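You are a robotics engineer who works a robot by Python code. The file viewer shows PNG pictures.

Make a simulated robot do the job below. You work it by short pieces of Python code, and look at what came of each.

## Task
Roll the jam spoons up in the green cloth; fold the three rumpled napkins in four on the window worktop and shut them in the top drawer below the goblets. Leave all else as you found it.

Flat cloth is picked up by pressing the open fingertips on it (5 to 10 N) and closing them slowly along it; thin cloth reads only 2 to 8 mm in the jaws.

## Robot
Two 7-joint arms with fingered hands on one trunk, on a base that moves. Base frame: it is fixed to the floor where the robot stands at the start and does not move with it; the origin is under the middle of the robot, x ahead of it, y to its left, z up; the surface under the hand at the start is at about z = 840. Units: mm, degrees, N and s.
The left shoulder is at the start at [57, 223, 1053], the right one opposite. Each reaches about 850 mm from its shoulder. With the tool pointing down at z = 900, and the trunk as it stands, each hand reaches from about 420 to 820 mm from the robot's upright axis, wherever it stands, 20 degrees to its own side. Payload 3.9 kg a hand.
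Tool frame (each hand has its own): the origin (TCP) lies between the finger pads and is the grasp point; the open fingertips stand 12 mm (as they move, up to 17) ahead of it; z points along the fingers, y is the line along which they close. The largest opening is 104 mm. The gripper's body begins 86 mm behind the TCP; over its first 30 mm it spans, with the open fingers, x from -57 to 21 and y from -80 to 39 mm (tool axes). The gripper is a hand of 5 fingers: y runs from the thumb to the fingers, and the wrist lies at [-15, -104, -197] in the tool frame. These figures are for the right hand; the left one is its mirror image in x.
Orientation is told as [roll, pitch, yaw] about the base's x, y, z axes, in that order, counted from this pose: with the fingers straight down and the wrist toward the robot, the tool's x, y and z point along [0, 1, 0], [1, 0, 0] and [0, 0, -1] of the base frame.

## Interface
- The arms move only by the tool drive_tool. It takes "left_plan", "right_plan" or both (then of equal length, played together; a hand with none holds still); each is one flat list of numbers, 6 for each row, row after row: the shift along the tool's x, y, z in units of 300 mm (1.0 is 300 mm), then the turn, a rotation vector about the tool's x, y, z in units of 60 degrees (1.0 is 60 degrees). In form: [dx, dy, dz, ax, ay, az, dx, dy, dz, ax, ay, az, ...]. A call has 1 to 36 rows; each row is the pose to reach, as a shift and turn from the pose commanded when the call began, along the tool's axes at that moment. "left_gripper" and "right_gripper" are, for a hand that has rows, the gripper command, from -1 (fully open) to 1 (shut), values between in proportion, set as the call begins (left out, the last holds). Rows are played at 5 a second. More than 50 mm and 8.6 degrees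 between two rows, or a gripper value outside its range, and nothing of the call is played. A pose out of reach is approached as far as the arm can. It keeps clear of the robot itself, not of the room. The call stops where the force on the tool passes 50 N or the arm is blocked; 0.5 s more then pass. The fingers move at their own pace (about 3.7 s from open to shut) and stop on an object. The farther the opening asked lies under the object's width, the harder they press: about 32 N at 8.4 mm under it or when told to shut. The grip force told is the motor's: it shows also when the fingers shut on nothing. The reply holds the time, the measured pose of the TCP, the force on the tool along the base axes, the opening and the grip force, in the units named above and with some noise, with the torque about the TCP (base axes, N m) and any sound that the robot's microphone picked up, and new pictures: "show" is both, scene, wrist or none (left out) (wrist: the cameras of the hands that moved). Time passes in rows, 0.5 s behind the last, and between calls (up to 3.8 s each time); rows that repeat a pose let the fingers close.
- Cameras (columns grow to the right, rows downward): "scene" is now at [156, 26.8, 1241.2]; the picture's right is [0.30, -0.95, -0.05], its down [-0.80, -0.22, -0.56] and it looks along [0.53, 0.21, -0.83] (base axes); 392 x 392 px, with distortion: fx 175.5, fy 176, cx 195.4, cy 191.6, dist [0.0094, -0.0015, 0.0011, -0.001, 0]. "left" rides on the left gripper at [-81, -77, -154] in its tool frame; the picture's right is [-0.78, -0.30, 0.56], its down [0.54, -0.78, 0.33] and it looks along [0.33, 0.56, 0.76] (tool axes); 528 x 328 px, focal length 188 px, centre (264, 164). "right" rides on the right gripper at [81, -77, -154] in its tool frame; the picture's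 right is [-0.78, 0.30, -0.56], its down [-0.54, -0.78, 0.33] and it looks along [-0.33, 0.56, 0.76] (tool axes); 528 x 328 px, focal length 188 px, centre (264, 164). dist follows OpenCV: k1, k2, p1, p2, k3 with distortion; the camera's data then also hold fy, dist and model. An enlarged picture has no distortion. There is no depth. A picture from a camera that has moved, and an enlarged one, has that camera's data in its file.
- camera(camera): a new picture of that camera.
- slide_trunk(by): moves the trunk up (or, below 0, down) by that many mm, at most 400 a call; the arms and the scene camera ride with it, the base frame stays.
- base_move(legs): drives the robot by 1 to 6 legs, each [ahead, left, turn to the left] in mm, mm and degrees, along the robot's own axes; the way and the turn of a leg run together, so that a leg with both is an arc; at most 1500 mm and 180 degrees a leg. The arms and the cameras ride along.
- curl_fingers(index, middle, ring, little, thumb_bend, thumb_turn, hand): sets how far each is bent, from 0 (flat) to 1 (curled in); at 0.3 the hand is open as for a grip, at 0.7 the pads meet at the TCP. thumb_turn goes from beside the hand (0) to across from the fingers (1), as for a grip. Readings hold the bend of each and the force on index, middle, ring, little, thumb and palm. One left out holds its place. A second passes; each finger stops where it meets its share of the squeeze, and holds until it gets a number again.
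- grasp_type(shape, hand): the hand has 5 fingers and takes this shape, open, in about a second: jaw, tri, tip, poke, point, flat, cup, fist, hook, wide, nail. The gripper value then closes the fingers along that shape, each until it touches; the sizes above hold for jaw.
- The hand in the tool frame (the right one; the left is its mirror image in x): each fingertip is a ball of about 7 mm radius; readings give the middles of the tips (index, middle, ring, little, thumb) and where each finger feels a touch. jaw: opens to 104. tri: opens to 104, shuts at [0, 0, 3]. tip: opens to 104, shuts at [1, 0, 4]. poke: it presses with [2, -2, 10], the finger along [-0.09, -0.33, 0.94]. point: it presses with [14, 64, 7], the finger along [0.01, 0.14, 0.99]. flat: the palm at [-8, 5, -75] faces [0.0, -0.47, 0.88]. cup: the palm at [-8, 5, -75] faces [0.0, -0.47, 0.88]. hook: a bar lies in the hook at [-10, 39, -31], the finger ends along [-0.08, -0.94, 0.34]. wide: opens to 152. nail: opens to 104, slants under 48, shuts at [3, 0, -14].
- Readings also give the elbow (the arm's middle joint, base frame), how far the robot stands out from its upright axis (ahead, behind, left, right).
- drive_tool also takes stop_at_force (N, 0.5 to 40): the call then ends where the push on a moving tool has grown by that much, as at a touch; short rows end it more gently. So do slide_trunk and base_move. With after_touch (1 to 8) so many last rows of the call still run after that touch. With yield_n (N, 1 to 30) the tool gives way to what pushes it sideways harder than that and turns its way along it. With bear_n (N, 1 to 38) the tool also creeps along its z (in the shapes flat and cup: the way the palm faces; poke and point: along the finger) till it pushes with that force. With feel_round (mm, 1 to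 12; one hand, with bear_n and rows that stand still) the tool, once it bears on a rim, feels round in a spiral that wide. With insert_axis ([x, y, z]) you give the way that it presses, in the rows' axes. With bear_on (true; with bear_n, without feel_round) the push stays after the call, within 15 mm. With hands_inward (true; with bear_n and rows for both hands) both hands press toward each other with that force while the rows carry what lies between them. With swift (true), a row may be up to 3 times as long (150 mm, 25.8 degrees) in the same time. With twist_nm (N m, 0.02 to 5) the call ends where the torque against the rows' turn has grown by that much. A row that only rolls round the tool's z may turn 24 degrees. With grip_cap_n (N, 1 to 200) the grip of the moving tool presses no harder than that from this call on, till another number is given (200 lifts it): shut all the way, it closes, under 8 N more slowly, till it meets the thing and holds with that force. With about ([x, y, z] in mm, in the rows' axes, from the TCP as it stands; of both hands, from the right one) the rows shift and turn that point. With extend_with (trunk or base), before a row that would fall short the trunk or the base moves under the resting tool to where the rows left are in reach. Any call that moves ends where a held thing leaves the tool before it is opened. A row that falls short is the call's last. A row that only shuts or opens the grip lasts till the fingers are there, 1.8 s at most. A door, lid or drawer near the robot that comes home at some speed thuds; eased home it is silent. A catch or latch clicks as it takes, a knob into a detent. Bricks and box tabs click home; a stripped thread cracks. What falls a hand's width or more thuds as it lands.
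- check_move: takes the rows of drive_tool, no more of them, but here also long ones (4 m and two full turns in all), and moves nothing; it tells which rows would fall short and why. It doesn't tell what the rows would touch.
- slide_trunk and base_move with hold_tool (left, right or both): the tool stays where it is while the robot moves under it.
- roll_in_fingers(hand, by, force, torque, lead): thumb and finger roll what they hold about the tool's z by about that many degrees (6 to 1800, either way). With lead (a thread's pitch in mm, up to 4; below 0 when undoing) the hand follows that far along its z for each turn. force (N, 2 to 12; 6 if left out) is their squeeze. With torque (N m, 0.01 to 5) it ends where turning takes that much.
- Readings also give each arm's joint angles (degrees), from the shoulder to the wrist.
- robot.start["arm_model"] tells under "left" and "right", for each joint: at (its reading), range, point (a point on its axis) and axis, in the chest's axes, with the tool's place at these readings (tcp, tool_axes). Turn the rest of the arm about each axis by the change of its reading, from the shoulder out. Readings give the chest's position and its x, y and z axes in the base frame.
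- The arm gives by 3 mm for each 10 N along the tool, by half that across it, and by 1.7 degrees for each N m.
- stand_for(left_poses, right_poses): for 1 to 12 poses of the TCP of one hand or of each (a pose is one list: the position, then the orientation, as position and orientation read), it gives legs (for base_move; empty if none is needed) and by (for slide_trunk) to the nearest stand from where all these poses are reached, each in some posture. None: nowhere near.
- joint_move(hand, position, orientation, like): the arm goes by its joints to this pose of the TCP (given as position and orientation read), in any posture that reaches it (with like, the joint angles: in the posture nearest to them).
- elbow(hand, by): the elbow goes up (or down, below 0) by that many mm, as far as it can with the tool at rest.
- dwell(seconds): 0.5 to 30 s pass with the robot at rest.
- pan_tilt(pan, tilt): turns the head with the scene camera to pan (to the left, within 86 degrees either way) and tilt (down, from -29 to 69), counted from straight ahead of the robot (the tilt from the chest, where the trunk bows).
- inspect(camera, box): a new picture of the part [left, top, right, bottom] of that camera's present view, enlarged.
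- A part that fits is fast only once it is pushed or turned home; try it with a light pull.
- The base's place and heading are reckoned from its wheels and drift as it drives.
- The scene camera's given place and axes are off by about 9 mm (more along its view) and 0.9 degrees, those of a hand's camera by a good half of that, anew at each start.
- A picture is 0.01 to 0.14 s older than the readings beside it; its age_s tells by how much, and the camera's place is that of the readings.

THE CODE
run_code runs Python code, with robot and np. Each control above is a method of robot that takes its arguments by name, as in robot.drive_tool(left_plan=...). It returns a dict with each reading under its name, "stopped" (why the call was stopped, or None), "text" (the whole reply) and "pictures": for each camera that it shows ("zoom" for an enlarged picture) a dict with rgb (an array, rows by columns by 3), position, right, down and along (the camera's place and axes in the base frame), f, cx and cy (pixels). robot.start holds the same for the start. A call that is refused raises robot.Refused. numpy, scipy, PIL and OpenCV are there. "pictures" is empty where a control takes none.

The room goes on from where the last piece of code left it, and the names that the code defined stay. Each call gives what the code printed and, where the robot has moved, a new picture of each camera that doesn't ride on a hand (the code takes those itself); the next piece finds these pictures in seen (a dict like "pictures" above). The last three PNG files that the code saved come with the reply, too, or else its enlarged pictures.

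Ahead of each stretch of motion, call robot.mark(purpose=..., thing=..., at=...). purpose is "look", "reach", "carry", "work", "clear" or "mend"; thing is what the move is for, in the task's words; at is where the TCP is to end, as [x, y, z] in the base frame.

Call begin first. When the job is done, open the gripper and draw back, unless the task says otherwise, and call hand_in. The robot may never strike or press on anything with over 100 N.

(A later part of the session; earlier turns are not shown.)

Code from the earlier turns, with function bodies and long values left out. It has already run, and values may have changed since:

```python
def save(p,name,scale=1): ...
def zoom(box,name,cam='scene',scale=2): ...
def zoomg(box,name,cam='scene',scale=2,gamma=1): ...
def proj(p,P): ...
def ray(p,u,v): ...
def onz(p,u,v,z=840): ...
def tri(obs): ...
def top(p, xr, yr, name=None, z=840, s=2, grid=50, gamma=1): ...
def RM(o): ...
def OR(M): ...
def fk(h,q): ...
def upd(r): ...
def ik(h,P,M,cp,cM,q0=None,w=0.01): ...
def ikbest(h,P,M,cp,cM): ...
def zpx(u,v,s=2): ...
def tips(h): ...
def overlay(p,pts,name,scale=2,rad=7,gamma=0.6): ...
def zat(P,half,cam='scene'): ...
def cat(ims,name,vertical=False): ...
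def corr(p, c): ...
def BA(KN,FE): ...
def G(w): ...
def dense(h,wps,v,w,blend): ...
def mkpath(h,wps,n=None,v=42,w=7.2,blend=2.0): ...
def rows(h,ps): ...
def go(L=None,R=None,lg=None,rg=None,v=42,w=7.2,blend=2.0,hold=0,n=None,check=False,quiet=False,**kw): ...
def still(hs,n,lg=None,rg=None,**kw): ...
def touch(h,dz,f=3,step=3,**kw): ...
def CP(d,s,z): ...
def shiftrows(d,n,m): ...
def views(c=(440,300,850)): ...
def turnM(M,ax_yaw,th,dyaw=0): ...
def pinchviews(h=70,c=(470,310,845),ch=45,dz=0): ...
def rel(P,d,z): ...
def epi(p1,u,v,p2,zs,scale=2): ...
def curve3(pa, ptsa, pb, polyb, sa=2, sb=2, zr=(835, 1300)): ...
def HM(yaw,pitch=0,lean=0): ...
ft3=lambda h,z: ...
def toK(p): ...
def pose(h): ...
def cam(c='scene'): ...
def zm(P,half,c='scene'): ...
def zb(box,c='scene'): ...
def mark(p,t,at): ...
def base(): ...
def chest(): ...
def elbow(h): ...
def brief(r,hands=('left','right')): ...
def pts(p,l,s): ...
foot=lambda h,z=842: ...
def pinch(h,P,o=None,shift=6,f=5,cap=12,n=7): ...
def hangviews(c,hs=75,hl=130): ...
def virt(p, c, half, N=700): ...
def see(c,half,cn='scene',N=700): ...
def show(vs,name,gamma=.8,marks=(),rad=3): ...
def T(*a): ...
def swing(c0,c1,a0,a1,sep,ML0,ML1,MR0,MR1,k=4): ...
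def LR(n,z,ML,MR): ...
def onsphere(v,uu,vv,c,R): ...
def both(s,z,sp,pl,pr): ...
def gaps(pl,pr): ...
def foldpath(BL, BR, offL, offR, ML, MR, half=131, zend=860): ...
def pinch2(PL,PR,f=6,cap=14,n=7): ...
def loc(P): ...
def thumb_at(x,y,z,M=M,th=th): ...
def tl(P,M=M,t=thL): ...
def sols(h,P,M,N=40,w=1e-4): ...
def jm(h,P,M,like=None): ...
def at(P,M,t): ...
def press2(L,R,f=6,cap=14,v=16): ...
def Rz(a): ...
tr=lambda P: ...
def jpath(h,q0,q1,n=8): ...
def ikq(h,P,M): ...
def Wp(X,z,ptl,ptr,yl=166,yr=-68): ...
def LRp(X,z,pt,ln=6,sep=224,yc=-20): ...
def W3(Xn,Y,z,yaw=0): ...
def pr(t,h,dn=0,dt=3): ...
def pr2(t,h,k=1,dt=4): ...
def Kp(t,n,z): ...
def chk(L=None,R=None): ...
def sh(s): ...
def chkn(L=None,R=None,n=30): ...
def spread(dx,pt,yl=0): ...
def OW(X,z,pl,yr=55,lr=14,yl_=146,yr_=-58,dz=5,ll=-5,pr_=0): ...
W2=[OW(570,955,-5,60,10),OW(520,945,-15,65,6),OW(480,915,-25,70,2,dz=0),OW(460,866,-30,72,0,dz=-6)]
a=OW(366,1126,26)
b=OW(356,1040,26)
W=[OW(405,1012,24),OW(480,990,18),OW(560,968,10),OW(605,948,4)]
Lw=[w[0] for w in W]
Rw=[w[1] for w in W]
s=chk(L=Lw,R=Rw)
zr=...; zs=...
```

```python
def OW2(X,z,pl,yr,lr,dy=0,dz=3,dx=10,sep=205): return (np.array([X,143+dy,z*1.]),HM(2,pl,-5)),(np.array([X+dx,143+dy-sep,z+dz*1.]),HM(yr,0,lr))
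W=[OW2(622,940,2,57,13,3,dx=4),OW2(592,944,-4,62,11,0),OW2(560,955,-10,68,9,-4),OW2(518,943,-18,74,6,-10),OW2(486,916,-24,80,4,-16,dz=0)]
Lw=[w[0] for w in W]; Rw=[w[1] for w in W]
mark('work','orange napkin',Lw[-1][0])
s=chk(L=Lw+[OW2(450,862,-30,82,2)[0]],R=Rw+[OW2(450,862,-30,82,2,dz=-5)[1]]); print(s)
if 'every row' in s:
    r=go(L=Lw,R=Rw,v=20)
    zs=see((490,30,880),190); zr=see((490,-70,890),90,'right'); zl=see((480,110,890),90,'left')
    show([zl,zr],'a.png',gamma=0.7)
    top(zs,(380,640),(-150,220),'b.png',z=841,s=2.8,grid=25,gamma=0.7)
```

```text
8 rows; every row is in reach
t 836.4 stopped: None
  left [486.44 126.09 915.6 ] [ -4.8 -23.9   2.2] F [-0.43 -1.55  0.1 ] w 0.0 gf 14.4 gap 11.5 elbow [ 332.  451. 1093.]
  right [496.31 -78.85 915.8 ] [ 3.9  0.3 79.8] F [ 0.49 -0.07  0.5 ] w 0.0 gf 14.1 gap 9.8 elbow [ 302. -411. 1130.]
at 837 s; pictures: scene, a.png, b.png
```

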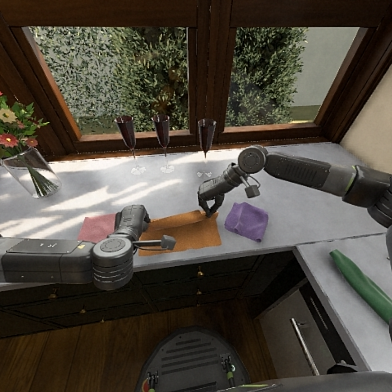

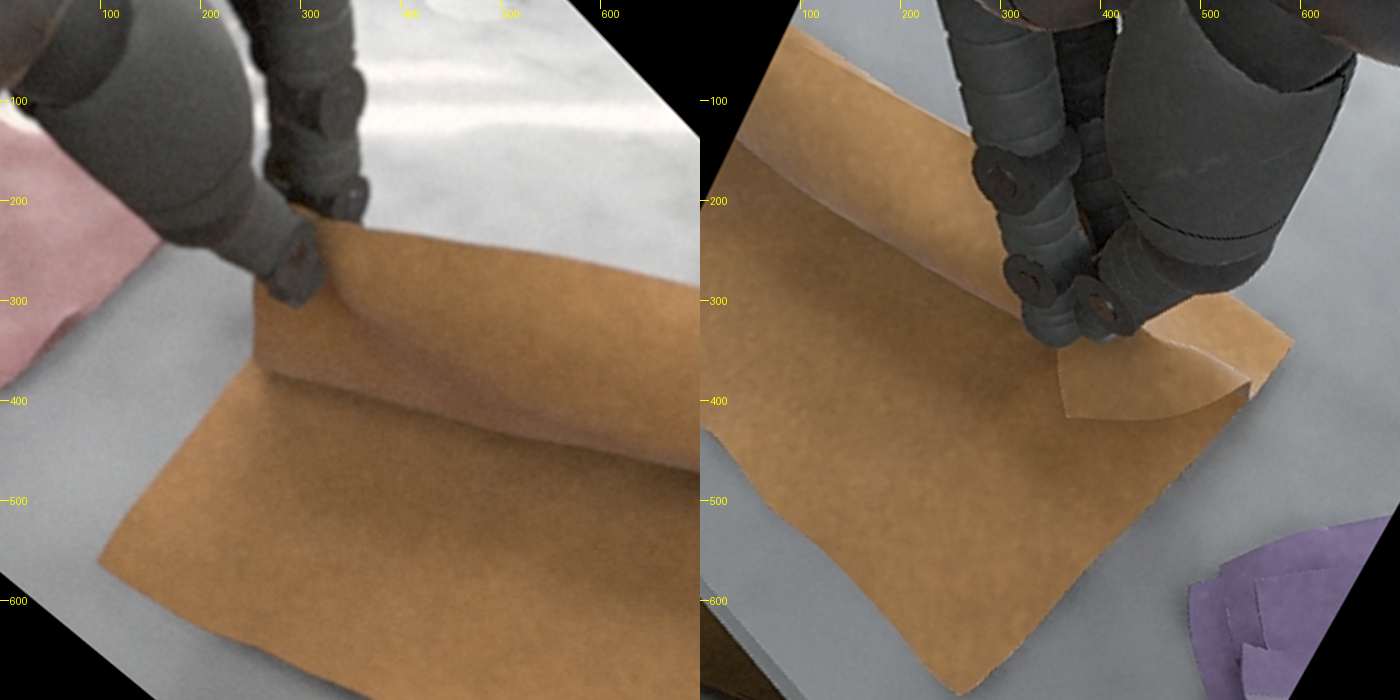

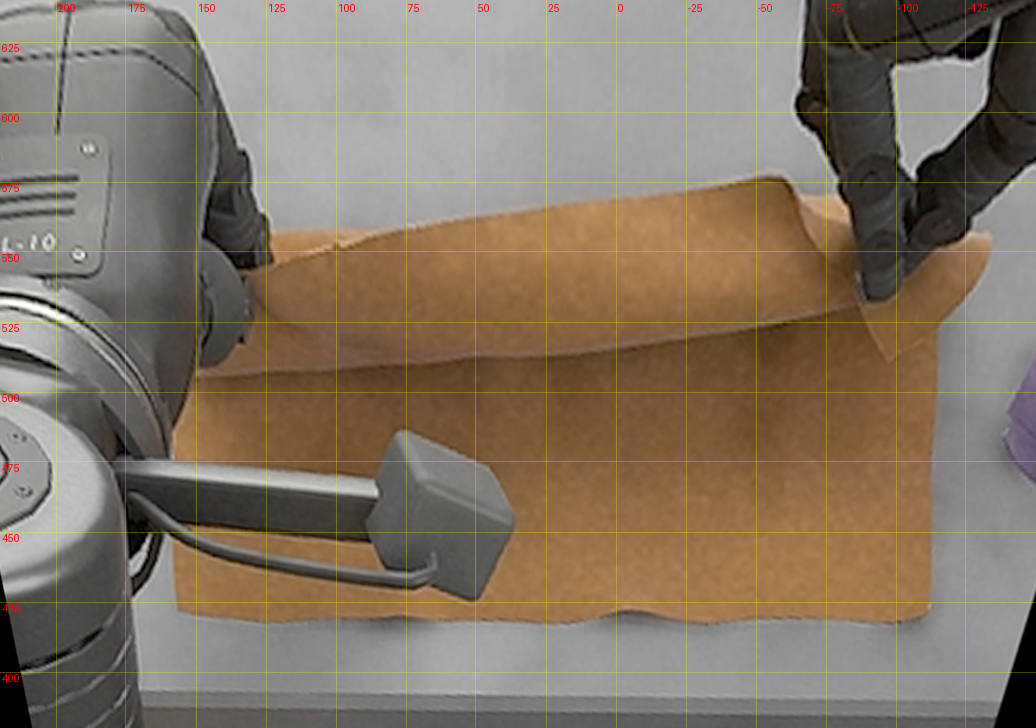

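```python
def OW3(X,z,pl,yr,dy,dz=0,dx=0,sep=205,lr=3): return (np.array([X,140+dy,z*1.]),HM(0,pl,-5)),(np.array([X+dx,140+dy-sep,z+dz*1.]),HM(yr,0,lr))
for pl in(-45,-38,-32):
    W=[OW3(460,897,(pl-24)/2,84,-15,dx=4),OW3(440,876,pl,88,-12)]
    Lw=[w[0] for w in W]; Rw=[w[1] for w in W]
    s=chk(L=Lw+[OW3(440,860,pl,88,0)[0]],R=Rw+[OW3(440,860,pl,88,0,dz=-4)[1]]); print(pl,s)
    if 'every row' in s: break
if 'every row' in s:
    r=go(L=Lw,R=Rw,v=12)
    zs=see((470,30,870),190); zr=see((450,-60,865),80,'right'); zl=see((450,90,865),90,'left')
    show([zl,zr],'a.png',gamma=0.7)
    top(zs,(380,640),(-150,220),'b.png',z=841,s=2.8,grid=25,gamma=0.7)
```

```text
-45 6 rows; every row is in reach
t 839.1 stopped: None
  left [439.58 128.46 876.  ] [ -5.  -45.2  -0.1] F [-0.46 -1.75  0.  ] w 0.0 gf 13.4 gap 12.6 elbow [ 306.  443. 1018.]
  right [439.69 -76.15 875.7 ] [ 3.  -0.2 88. ] F [ 0.27 -0.24  0.3 ] w 0.0 gf 13.6 gap 9.8 elbow [ 284. -425. 1111.]
at 839 s; pictures: scene, a.png, b.png
```

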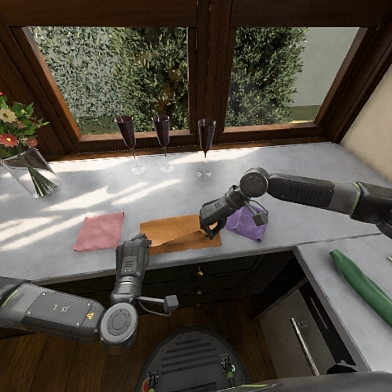

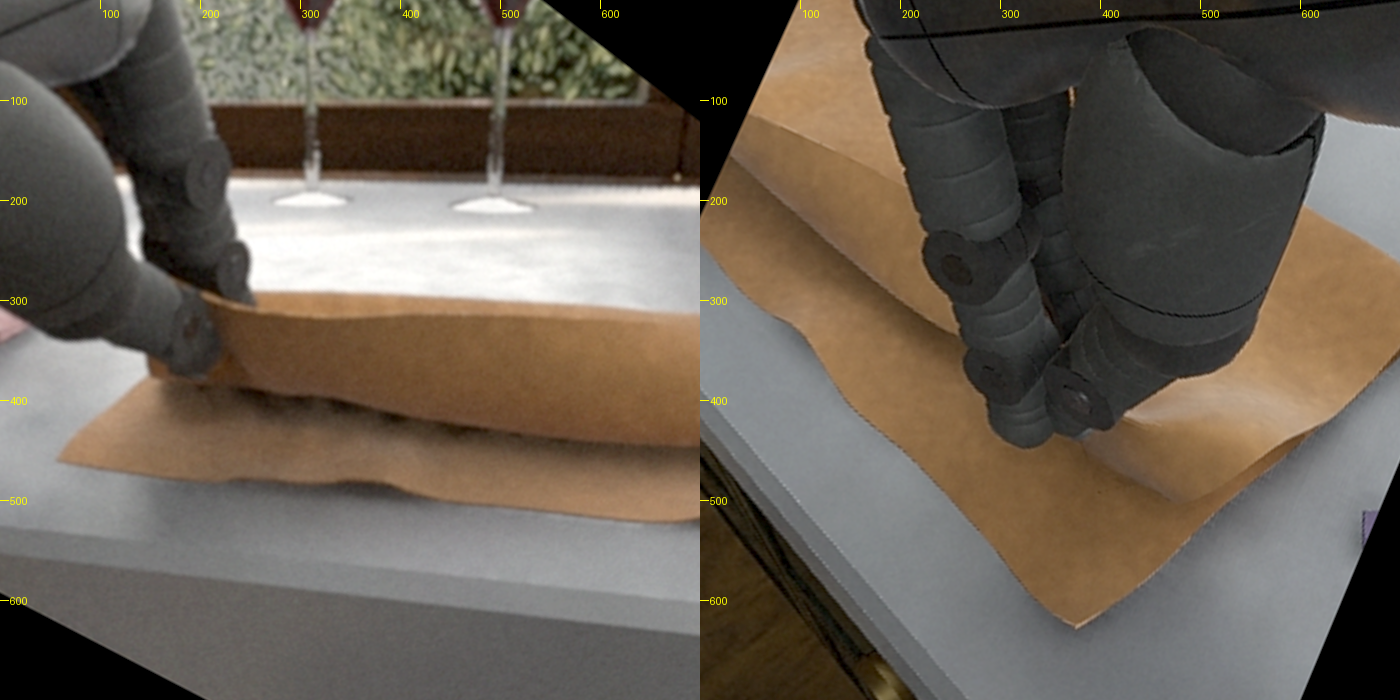

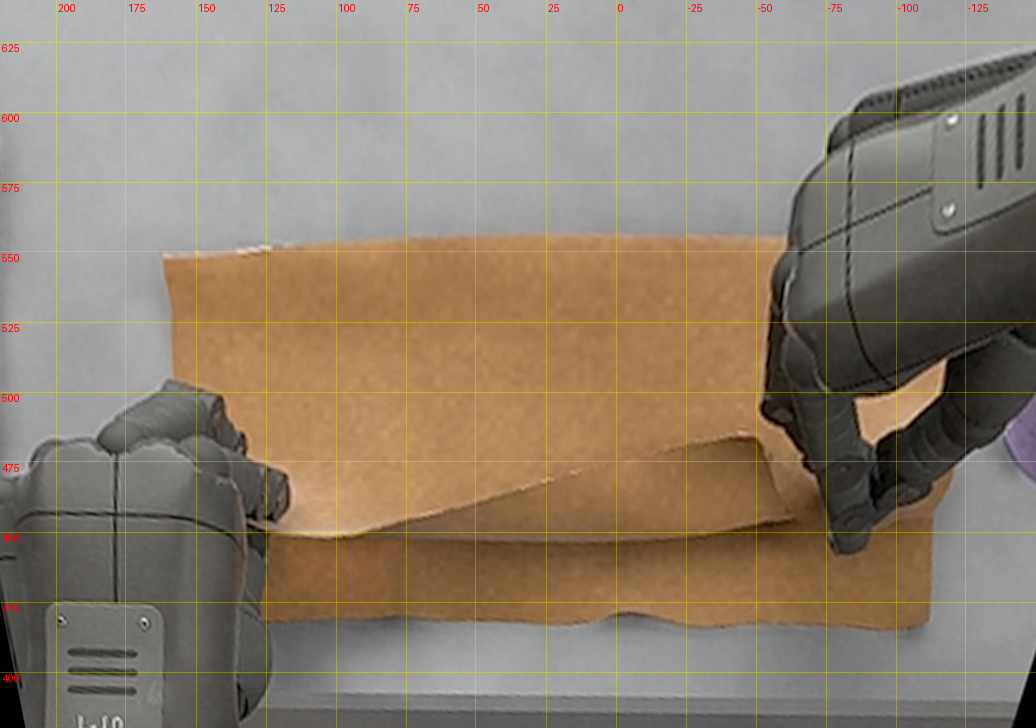

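```python
zl=see((450,-75,858),60,'left'); zs=see((452,-80,855),55)
show([zl,zs],'a.png',gamma=0.6)
print(np.round(tips('right'))[[0,1,4]],np.round(tips('left'))[[0,1,4]])
```

```text
[[431. -74. 873.]
 [452. -80. 872.]
 [440. -78. 874.]] [[443. 120. 875.]
 [445. 135. 874.]
 [438. 129. 867.]]
at 839 s; pictures: a.png
```

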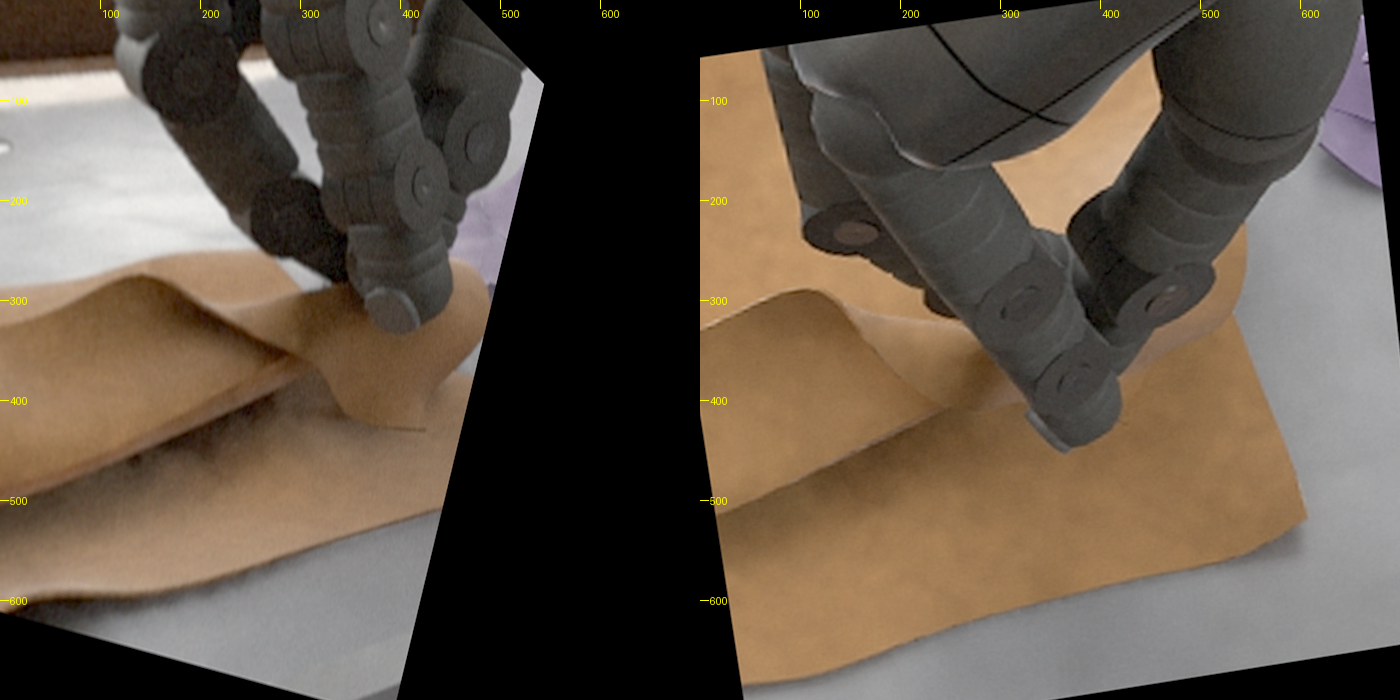

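```python
Rw=[(np.array([441,-76,890.]),HM(86,10,10)),(np.array([438,-78,893.]),HM(82,28,24))]
s=chk(R=Rw); print(s)
if 'every row' in s:
    r=go(R=Rw)
    zl=see((445,-70,865),60,'left'); zs=see((445,-80,865),65); zr=see((445,-80,865),65,'right')
    show([zl,zs],'a.png',gamma=0.6); show([zr],'b.png',gamma=0.6)
```

```text
8 rows; every row is in reach
t 841.1 stopped: None
  right [438.79 -78.14 893.5 ] [23.8 28.  82.1] F [0.63 0.82 1.  ] w 0.0 gf 14.1 gap 9.8 elbow [ 353. -344. 1145.]
at 841 s; pictures: scene, a.png, b.png
```

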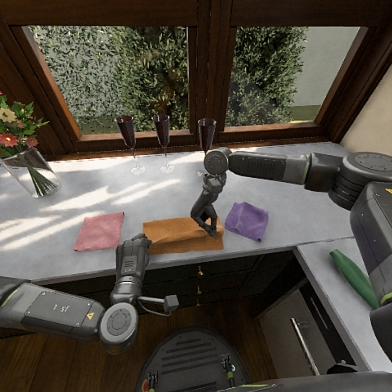

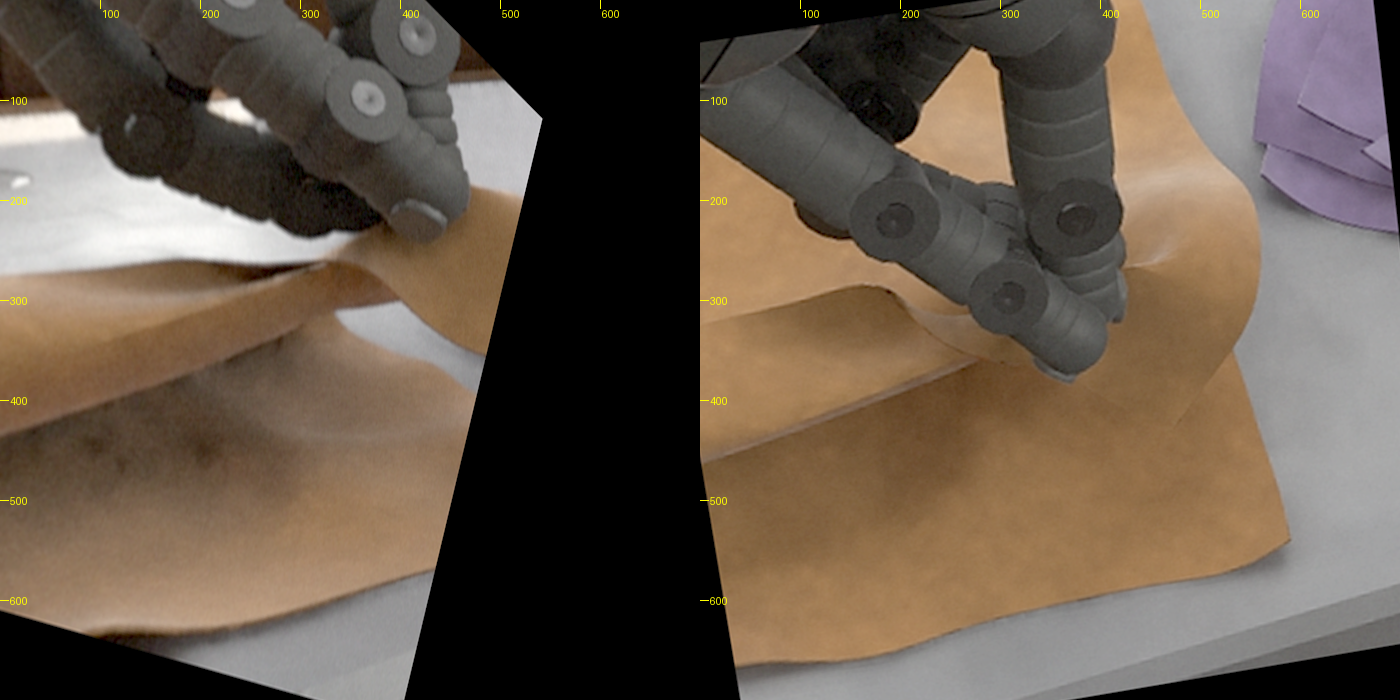

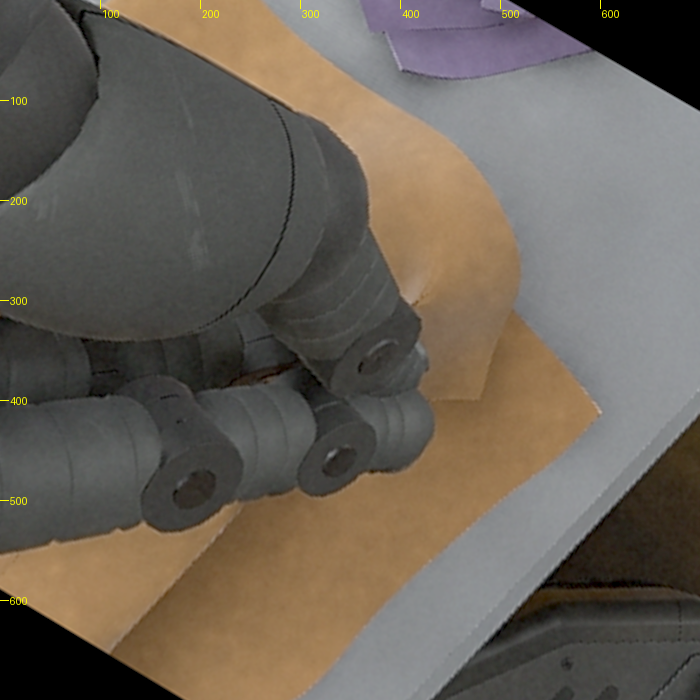

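```python
print('tab',T((zs,472,432),(zr,481,400)),'lowR',T((zs,590,540),(zr,600,412)),onz(zr,600,412,843),onz(zs,590,540,843))
zl=see((435,135,855),55,'left')
show([zl],'a.png',gamma=0.6,marks=[np.array([419,156,841.])])
zs=see((470,30,870),190)
top(zs,(380,640),(-150,220),'b.png',z=841,s=2.8,grid=25,gamma=0.7)
```

```text
tab (array([420.47, -92.35, 866.41]), array([2.7, 2.7])) lowR (array([ 401.2 , -109.28,  847.9 ]), array([2.6, 2.6])) [ 400.97 -107.61  843.  ] [ 403.51 -113.18  843.  ]
at 841 s; pictures: a.png, b.png
```

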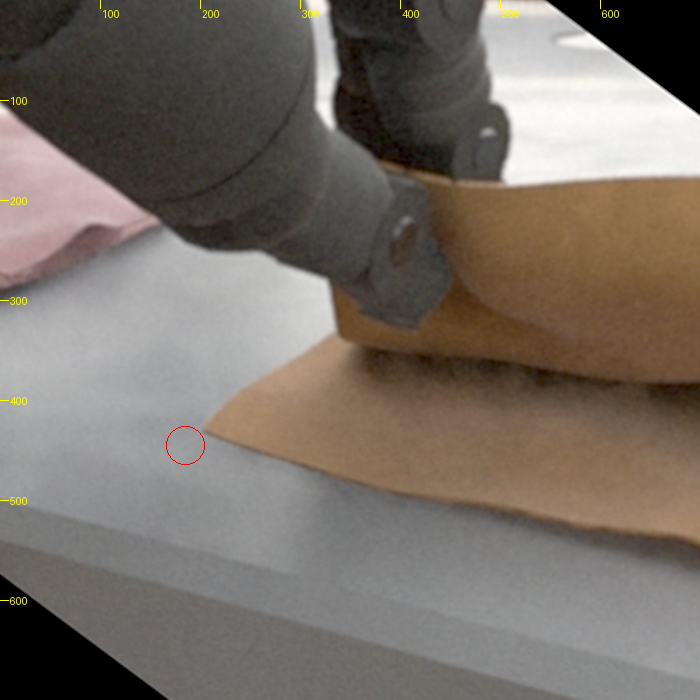

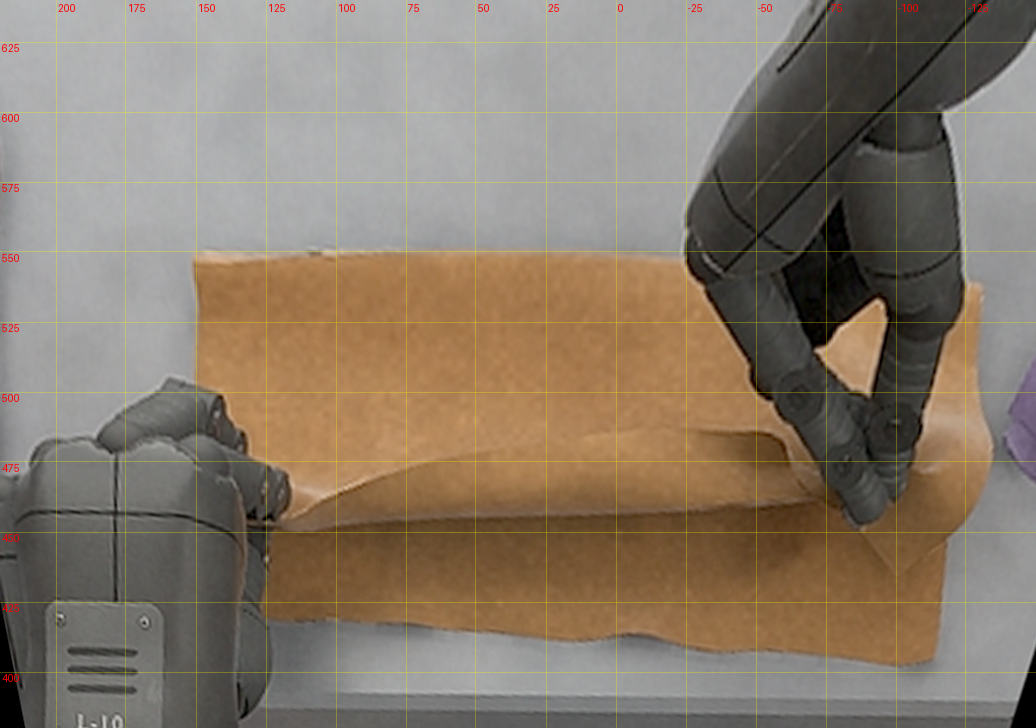

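```python
Lw=[(np.array([440,124,872.]),HM(-2,-47,-5)),(np.array([441,130,866.]),HM(-3,-50,-5)),(np.array([441,135,863.]),HM(-4,-50,-5))]
Rw=[(np.array([429,-76,872.]),HM(82,26,22)),(np.array([428,-68,864.]),HM(83,16,14)),(np.array([429,-60,859.]),HM(85,6,6))]
s=chk(L=Lw,R=Rw); print(s)
if 'every row' in s:
    r=go(L=Lw,R=Rw,v=12,stop_at_force=8)
    zl=see((440,20,860),130,'left'); zs=see((470,20,850),180); zr=see((435,-70,855),65,'right')
    show([zl,zr],'a.png',gamma=0.6)
    top(zs,(380,640),(-150,220),'b.png',z=841,s=2.8,grid=25,gamma=0.7)
```

```text
7 rows; every row is in reach
t 843.6 stopped: None
  left [440.84 134.95 862.5 ] [ -5.1 -50.1  -3.9] F [-0.46 -1.75 -0.2 ] w 0.0 gf 14.2 gap 12.6 elbow [ 284.  463. 1008.]
  right [428.2 -60.2 859.1] [ 6.2  6.1 85.1] F [ 0.44 -0.47  0.4 ] w 0.0 gf 14.2 gap 9.8 elbow [ 306. -404. 1116.]
at 844 s; pictures: scene, a.png, b.png
```

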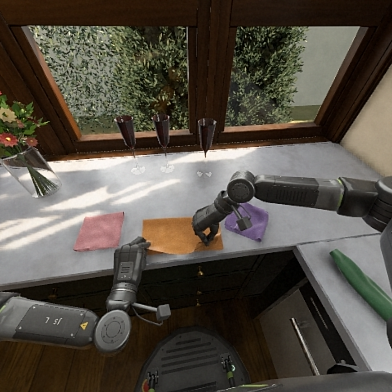

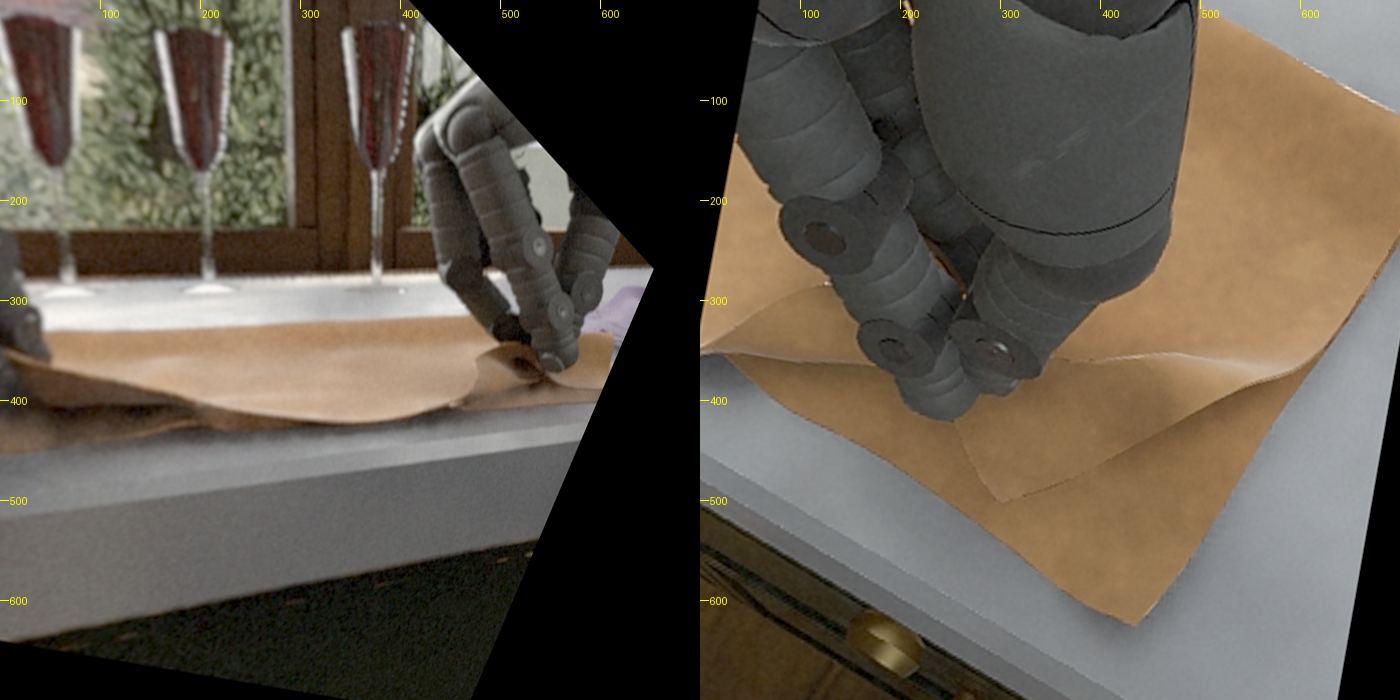

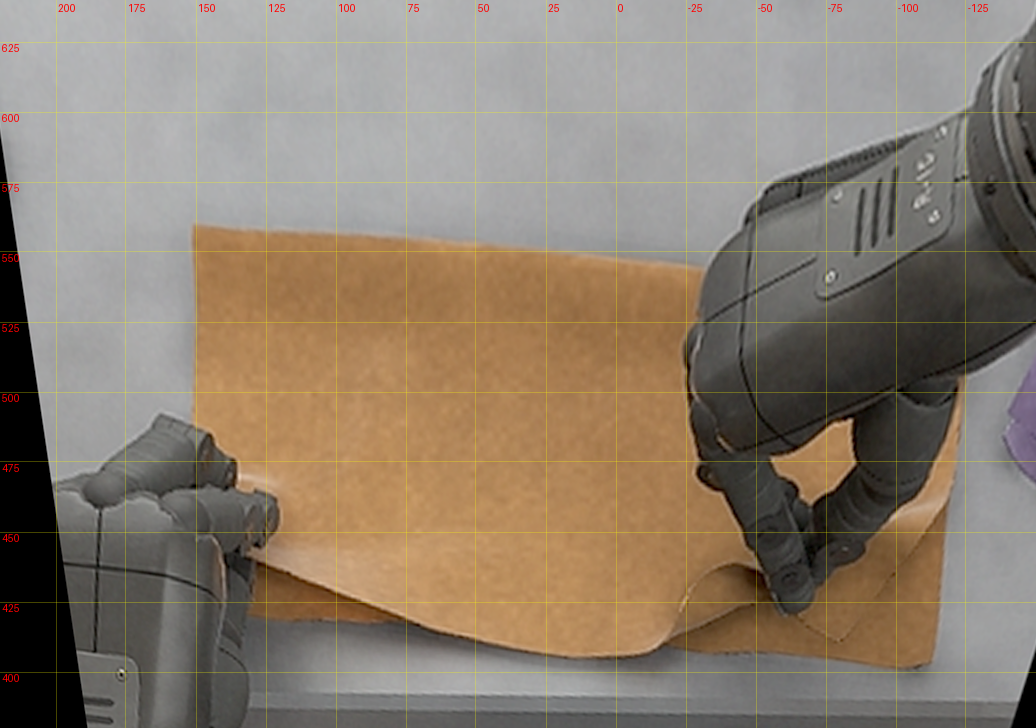

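```python
r=go(L=[(np.array([440,136,861.]),HM(-4,-40,-4)),(np.array([440,136,852.]),HM(-4,-38,-4))],R=[(np.array([428,-61,860.]),HM(86,-6,2)),(np.array([428,-61,859.]),HM(86,-9,0))],v=6,stop_at_force=4)
print(np.round(tips('left'))[[0,1,4]],np.round(tips('right'))[[0,1,4]])
```

```text
t 845.1 stopped: stopped in row 5 (left hand): the force on the tool changed by as much as was asked; the commanded pose now lies on the row's line, as far along as the tool got
  left [440.07 135.87 858.3 ] [ -4.  -39.1  -4.2] F [-0.19 -1.29  0.3 ] w 0.0 gf 14.1 gap 12.8 elbow [ 289.  468. 1024.]
  right [428.39 -60.93 859.6 ] [ 2.1 -5.2 85.7] F [ 0.18 -0.13  0.2 ] w 0.0 gf 14.6 gap 9.8 elbow [ 274. -432. 1099.]
  >> left_touch: [-, -, -, -, [-2.0, -11.9, 11.9]]
[[443. 127. 857.]
 [446. 143. 856.]
 [437. 137. 850.]] [[420. -58. 857.]
 [440. -65. 856.]
 [428. -63. 858.]]
at 845 s; pictures: scene
```

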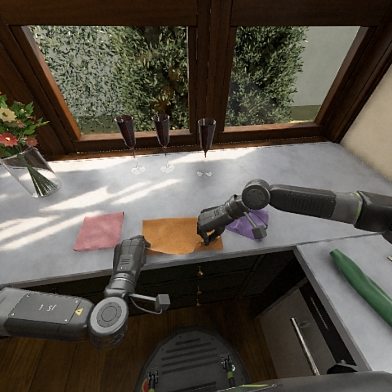

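```python
PL,ML=pose('left')
Mx=HM(87,-15,0)
r=go(L=[(PL+[0,0,-1.6],None)],R=[(np.array([428,-60,854.3]),Mx)],n=3)
r=go(R=[(np.array([427,-75,858.2]),Mx)],rg=G(28),n=6)
print(np.round(tips('right'),1)[[0,1,4]])
zl=see((440,-40,855),90,'left'); zs=see((470,20,850),180); zr=see((435,-75,850),65,'right')
show([zl,zr],'a.png',gamma=0.6)
top(zs,(380,640),(-150,220),'b.png',z=841,s=2.8,grid=25,gamma=0.7)
```

```text
t 846.1 stopped: None
  left [439.64 135.73 858.  ] [ -4.  -38.4  -4.2] F [-1.03 -2.17  4.1 ] w 0.0 gf 14.0 gap 12.8 elbow [ 290.  469. 1025.]
  right [427.92 -60.06 854.2 ] [  0.  -14.5  86.8] F [ 0.17 -0.23  0.3 ] w 0.0 gf 14.0 gap 9.8 elbow [ 250. -444. 1079.]
  >> left_touch: [-, -, -, -, [-2.5, -12.4, 12.4]]
t 847.7 stopped: None
  right [426.42 -75.   858.4 ] [  0.  -15.   87.3] F [ 0.2  -0.03  0.2 ] w 25.4 gf 0.0 gap 30.2 elbow [ 240. -452. 1081.]
  >> left_touch: [-, -, -, -, [-1.6, -11.9, 12.3]]
[[419.3 -58.9 860.7]
 [435.8 -58.6 860.5]
 [425.  -87.8 854.3]]
at 848 s; pictures: scene, a.png, b.png
```

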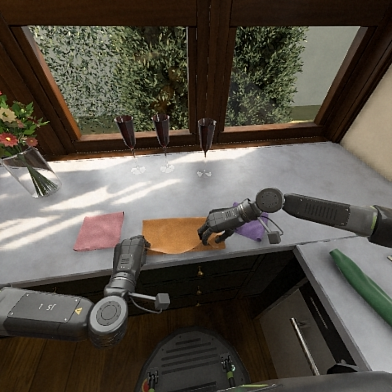

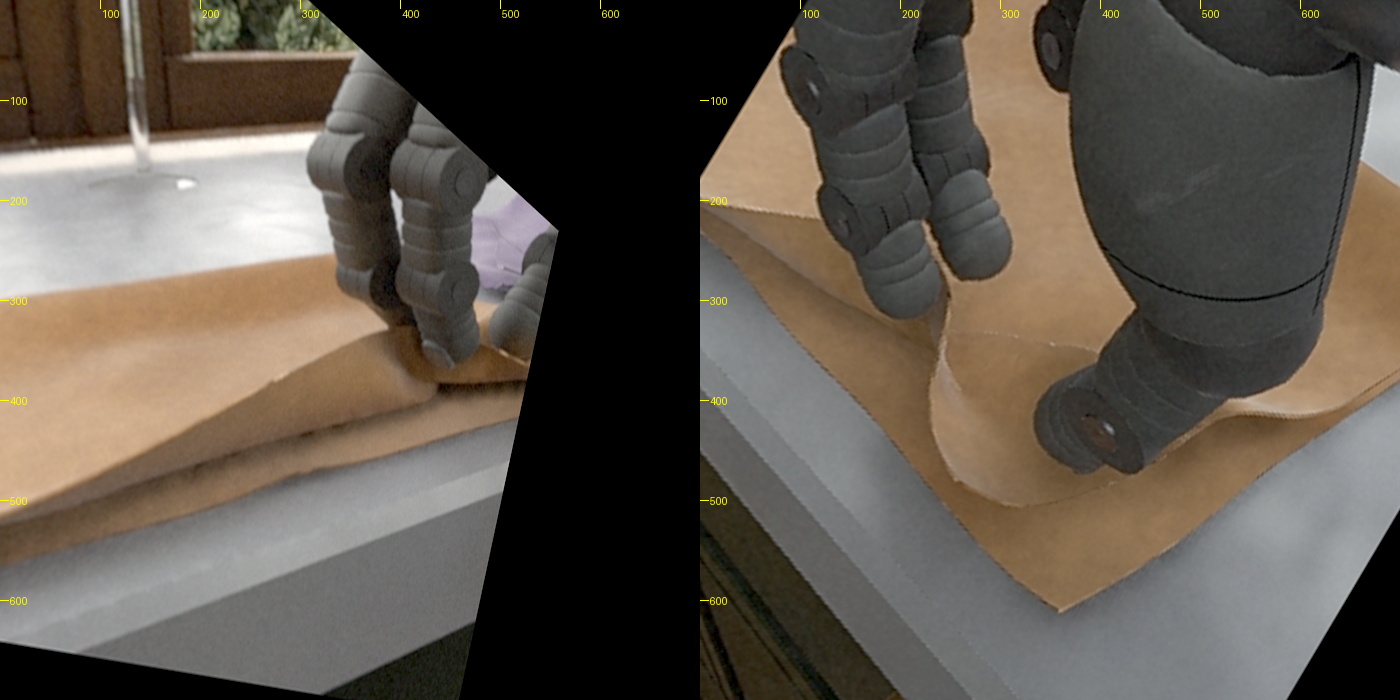

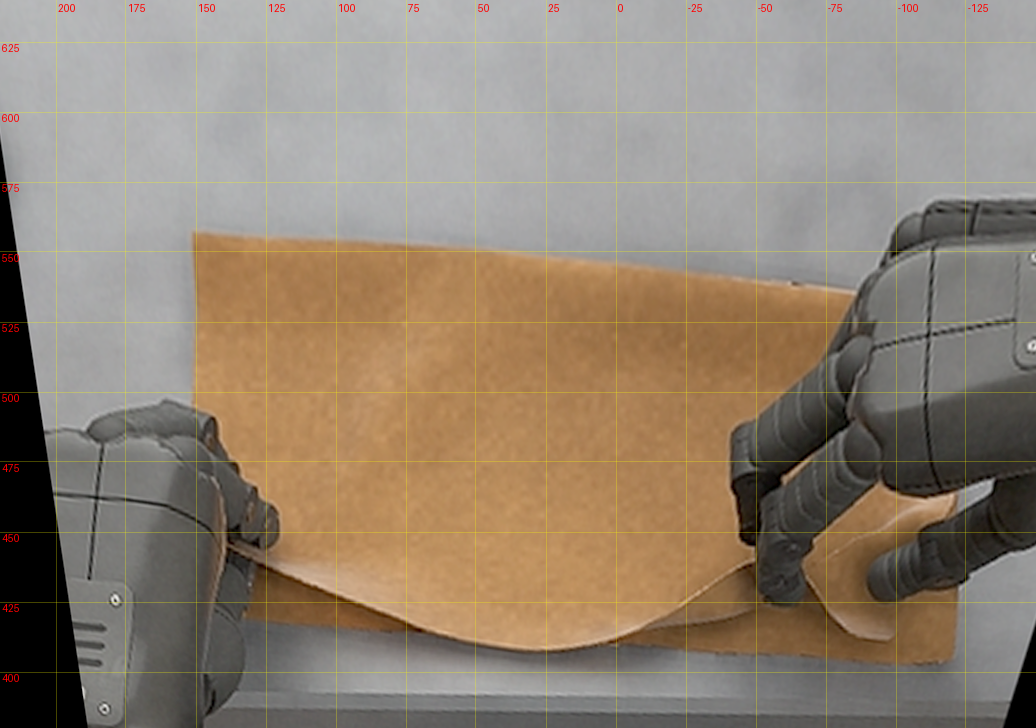

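```python
Mx=HM(87,-32,0); th=np.array([0.8,-19,2.4])
A=np.array([425,-88,851.])-Mx@th; B=np.array([417,-109,850.5])-Mx@th
s=chk(R=[(A,Mx),(B,Mx)]); print(s)
if 'every row' in s:
    r=go(R=[(A,Mx)],rg=G(30),n=3,quiet=True)
    r=still(['right'],2,bear_n=2.5)
    PR,_=pose('right')
    r=go(R=[(PR+[-8,-21,0],None)],n=5,bear_n=2.5)
    print(np.round(tips('right'),1)[[0,1,4]])
    zl=see((440,-40,855),90,'left'); zs=see((470,20,850),180); zr=see((435,-75,850),65,'right')
    show([zl,zr],'a.png',gamma=0.6)
    top(zs,(380,640),(-150,220),'b.png',z=841,s=2.8,grid=25,gamma=0.7)
```

```text
5 rows; every row is in reach
Traceback (most recent call last):
  File "code360", line 5, in <module>
    r=go(R=[(A,Mx)],rg=G(30),n=3,quiet=True)
  File "code11", line 44, in go
    r=robot.drive_tool(**a,**kw)
Refused: row 2 steps farther than a row can; nothing moved
at 848 s; pictures: scene
```

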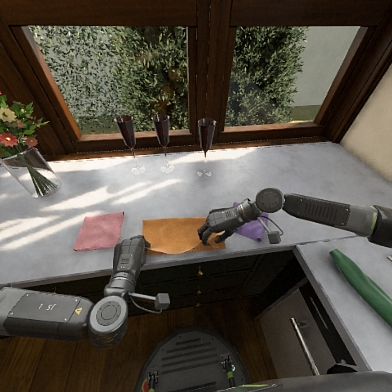

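```python
r=go(R=[(A,Mx)],rg=G(30),quiet=True)
r=still(['right'],2,bear_n=2.5)
PR,_=pose('right')
r=go(R=[(PR+[-8,-21,0],None)],n=5,bear_n=2.5)
print(np.round(tips('right'),1)[[0,1,4]])
zl=see((440,-40,855),90,'left'); zs=see((470,20,850),180); zr=see((435,-75,850),65,'right')
show([zl,zr],'a.png',gamma=0.6)
top(zs,(380,640),(-150,220),'b.png',z=841,s=2.8,grid=25,gamma=0.7)
```

```text
t 850.3 stopped: None
  right [427.02 -73.67 864.4 ] [  0.1 -32.4  86.9] F [-0.14 -0.28  2.8 ] w 30.5 gf 0.0 gap 45.1 elbow [ 207. -458. 1048.]
  >> left_touch: [-, -, -, -, [-2.0, -11.4, 13.1]]
t 851.9 stopped: None
  right [419.13 -90.8  861.9 ] [  0.  -32.5  87. ] F [1.26 2.34 6.8 ] w 27.5 gf 0.1 gap 42.1 elbow [ 194. -466. 1051.]
  >> left_touch: [-, -, -, -, [-2.9, -11.9, 13.3]]
[[ 411.8  -69.7  870.6]
 [ 428.9  -70.4  870.2]
 [ 418.3 -105.5  849.3]]
at 852 s; pictures: scene, a.png, b.png
```

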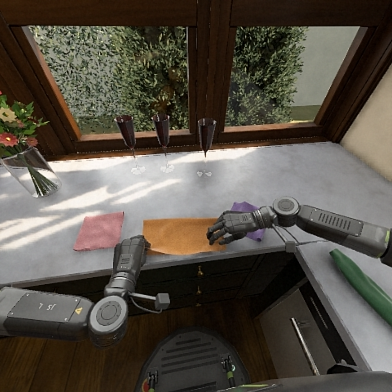

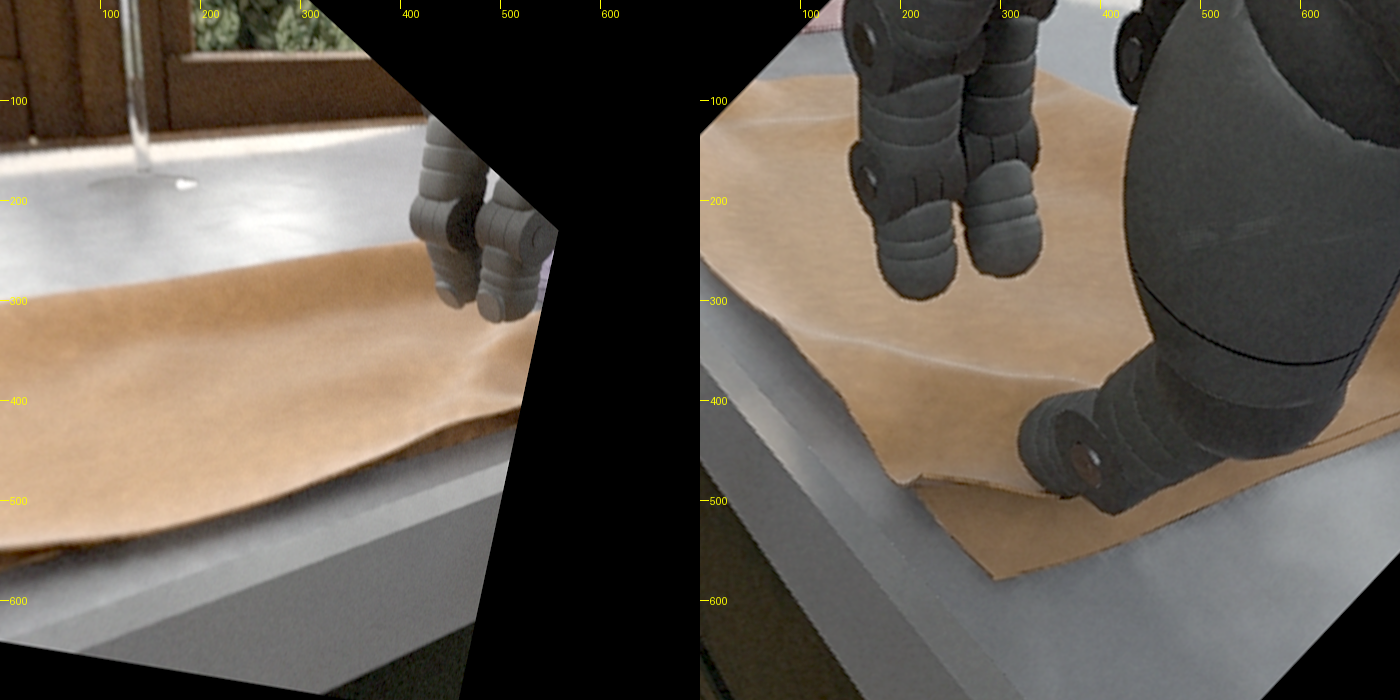

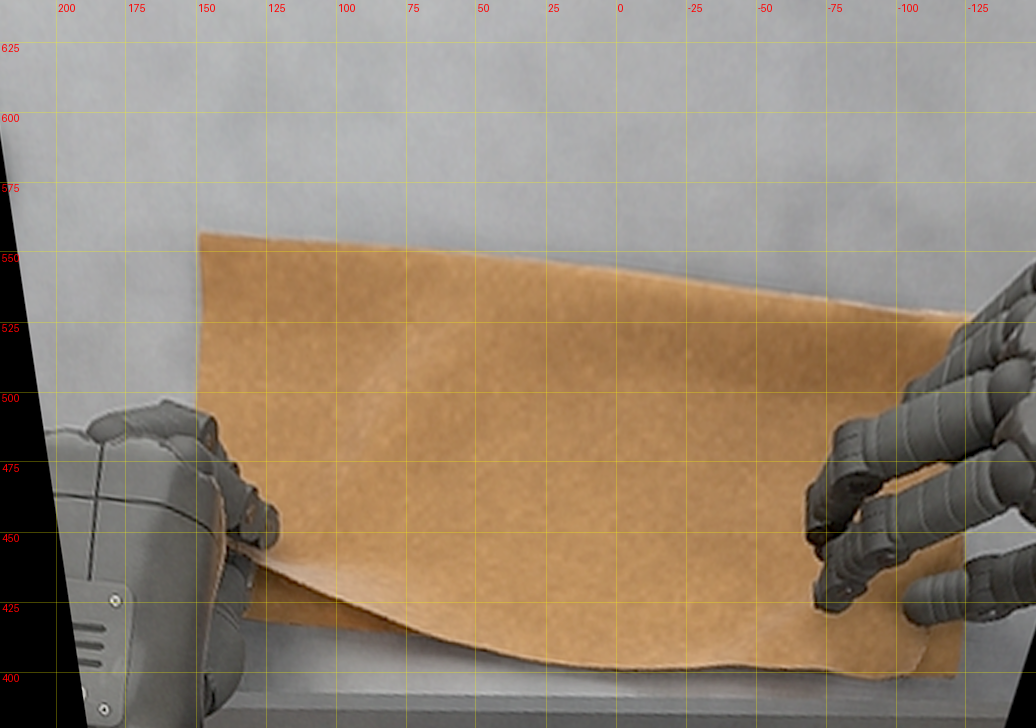

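```python
PL,ML=pose('left'); PR,MR=pose('right')
mark('clear','orange napkin',[400,150,930])
r=go(L=[(PL+[0,0,4],None),(PL+[0,0,12],None)],R=[(PR+[0,0,6],None),(PR+[0,0,16],None)],lg=G(26),n=4,quiet=True)
PL,ML=pose('left'); PR,MR=pose('right')
Lw=[(PL+[-22,3,2],None),(PL+[-42,8,14],None),(np.array([410,150,935.]),HM(-25,-15,0))]
Rw=[(PR+[3,0,20],None),(PR+[25,5,45],HM(86,-20,0)),(np.array([490,-70,945.]),HM(85,-5,2))]
s=chk(L=Lw,R=Rw); print(s)
if 'every row' in s:
    r=go(L=Lw,R=Rw,v=25,lg=G(38),rg=G(38))
    zl=see((450,100,850),110,'left'); zs=see((470,20,850),180); zr=see((460,-60,850),110,'right')
    show([zl,zr],'a.png',gamma=0.6)
    top(zs,(380,640),(-150,220),'b.png',z=841,s=2.8,grid=25,gamma=0.7)
```

```text
8 rows; left hand would fall short: row 3, 4, 5, 6, 7, 8 (row 3: joint 4 at its end (1 is at the shoulder); short by 8.0 mm and 2.0 degrees; the last pose is in reach with the trunk moved by 50.0 mm; with extend_with the robot looks for a place from which the rows are in reach)
at 853 s; pictures: scene
```

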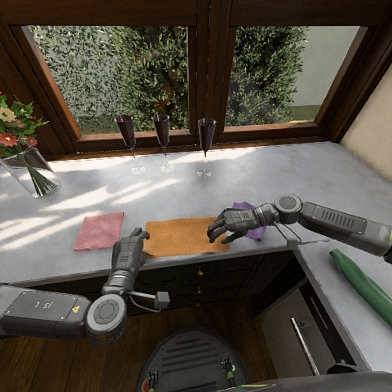

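```python
zl=see((440,130,858),60,'left'); show([zl],'c.png',gamma=0.6)
print(PL,np.round(tips('left'))[[0,1,4]])
Lw=[(PL+[-14,3,2],HM(-4,-28,-4)),(PL+[-32,6,10],HM(-6,-17,-4)),(PL+[-36,10,35],HM(-14,-8,-2)),(np.array([425,140,940.]),HM(-40,-3,3))]
Rw=[(PR+[3,0,15],None),(PR+[15,3,35],HM(86,-24,0)),(PR+[35,8,52],HM(86,-15,0)),(np.array([490,-70,945.]),HM(85,-5,2))]
s=chk(L=Lw,R=Rw); print(s)
```

```text
[439.71 135.52 868.8 ] [[458. 125. 879.]
 [459. 144. 877.]
 [425. 137. 853.]]
11 rows; left hand would fall short: row 5, 6 (row 5: joint 4 at its end (1 is at the shoulder); short by 12.0 mm and 6.0 degrees; another posture of the arm reaches the last pose; with extend_with the robot looks for a place from which the rows are in reach)
at 853 s; pictures: scene, c.png
```

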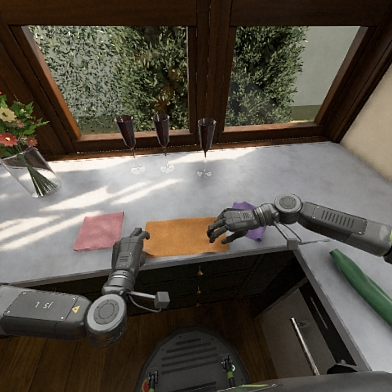

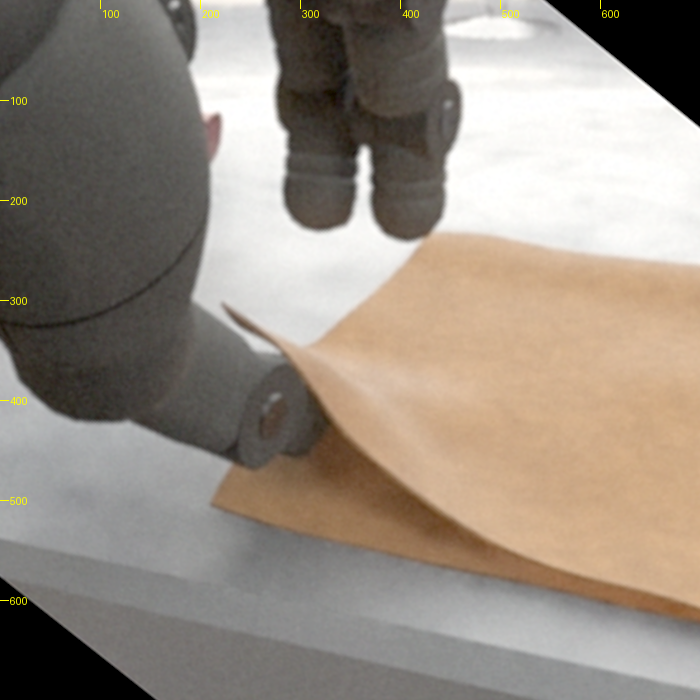

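```python
Lw=[(PL+[-13,1,1],HM(4,-33,2)),(PL+[-28,2,3],HM(9,-27,8)),(PL+[-30,0,30],HM(6,-16,10)),(np.array([440,115,935.]),HM(-20,0,10)),(np.array([445,100,940.]),HM(-50,0,10))]
Rw=[(PR+[3,0,15],None),(PR+[15,3,35],HM(86,-24,0)),(PR+[35,8,52],HM(86,-15,0)),(np.array([490,-70,945.]),HM(85,-5,2)),(np.array([515,-55,945.]),HM(85,-1,3))]
s=chk(L=Lw,R=Rw); print(s)
if 'every row' in s:
    r=go(L=Lw,R=Rw,v=25,rg=G(38))
    zl=see((460,90,850),110,'left'); zs=see((470,20,850),180); zr=see((470,-40,850),120,'right')
    show([zl,zr],'a.png',gamma=0.6)
    top(zs,(380,640),(-150,220),'b.png',z=841,s=2.8,grid=25,gamma=0.7)
```

```text
16 rows; left hand would fall short: row 11, 12, 13, 14, 15, 16 (row 11: the arm would meet the robot's body; short by 8.0 mm and 6.0 degrees; another posture of the arm reaches the last pose; with extend_with the robot looks for a place from which the rows are in reach)
at 853 s; pictures: scene
```

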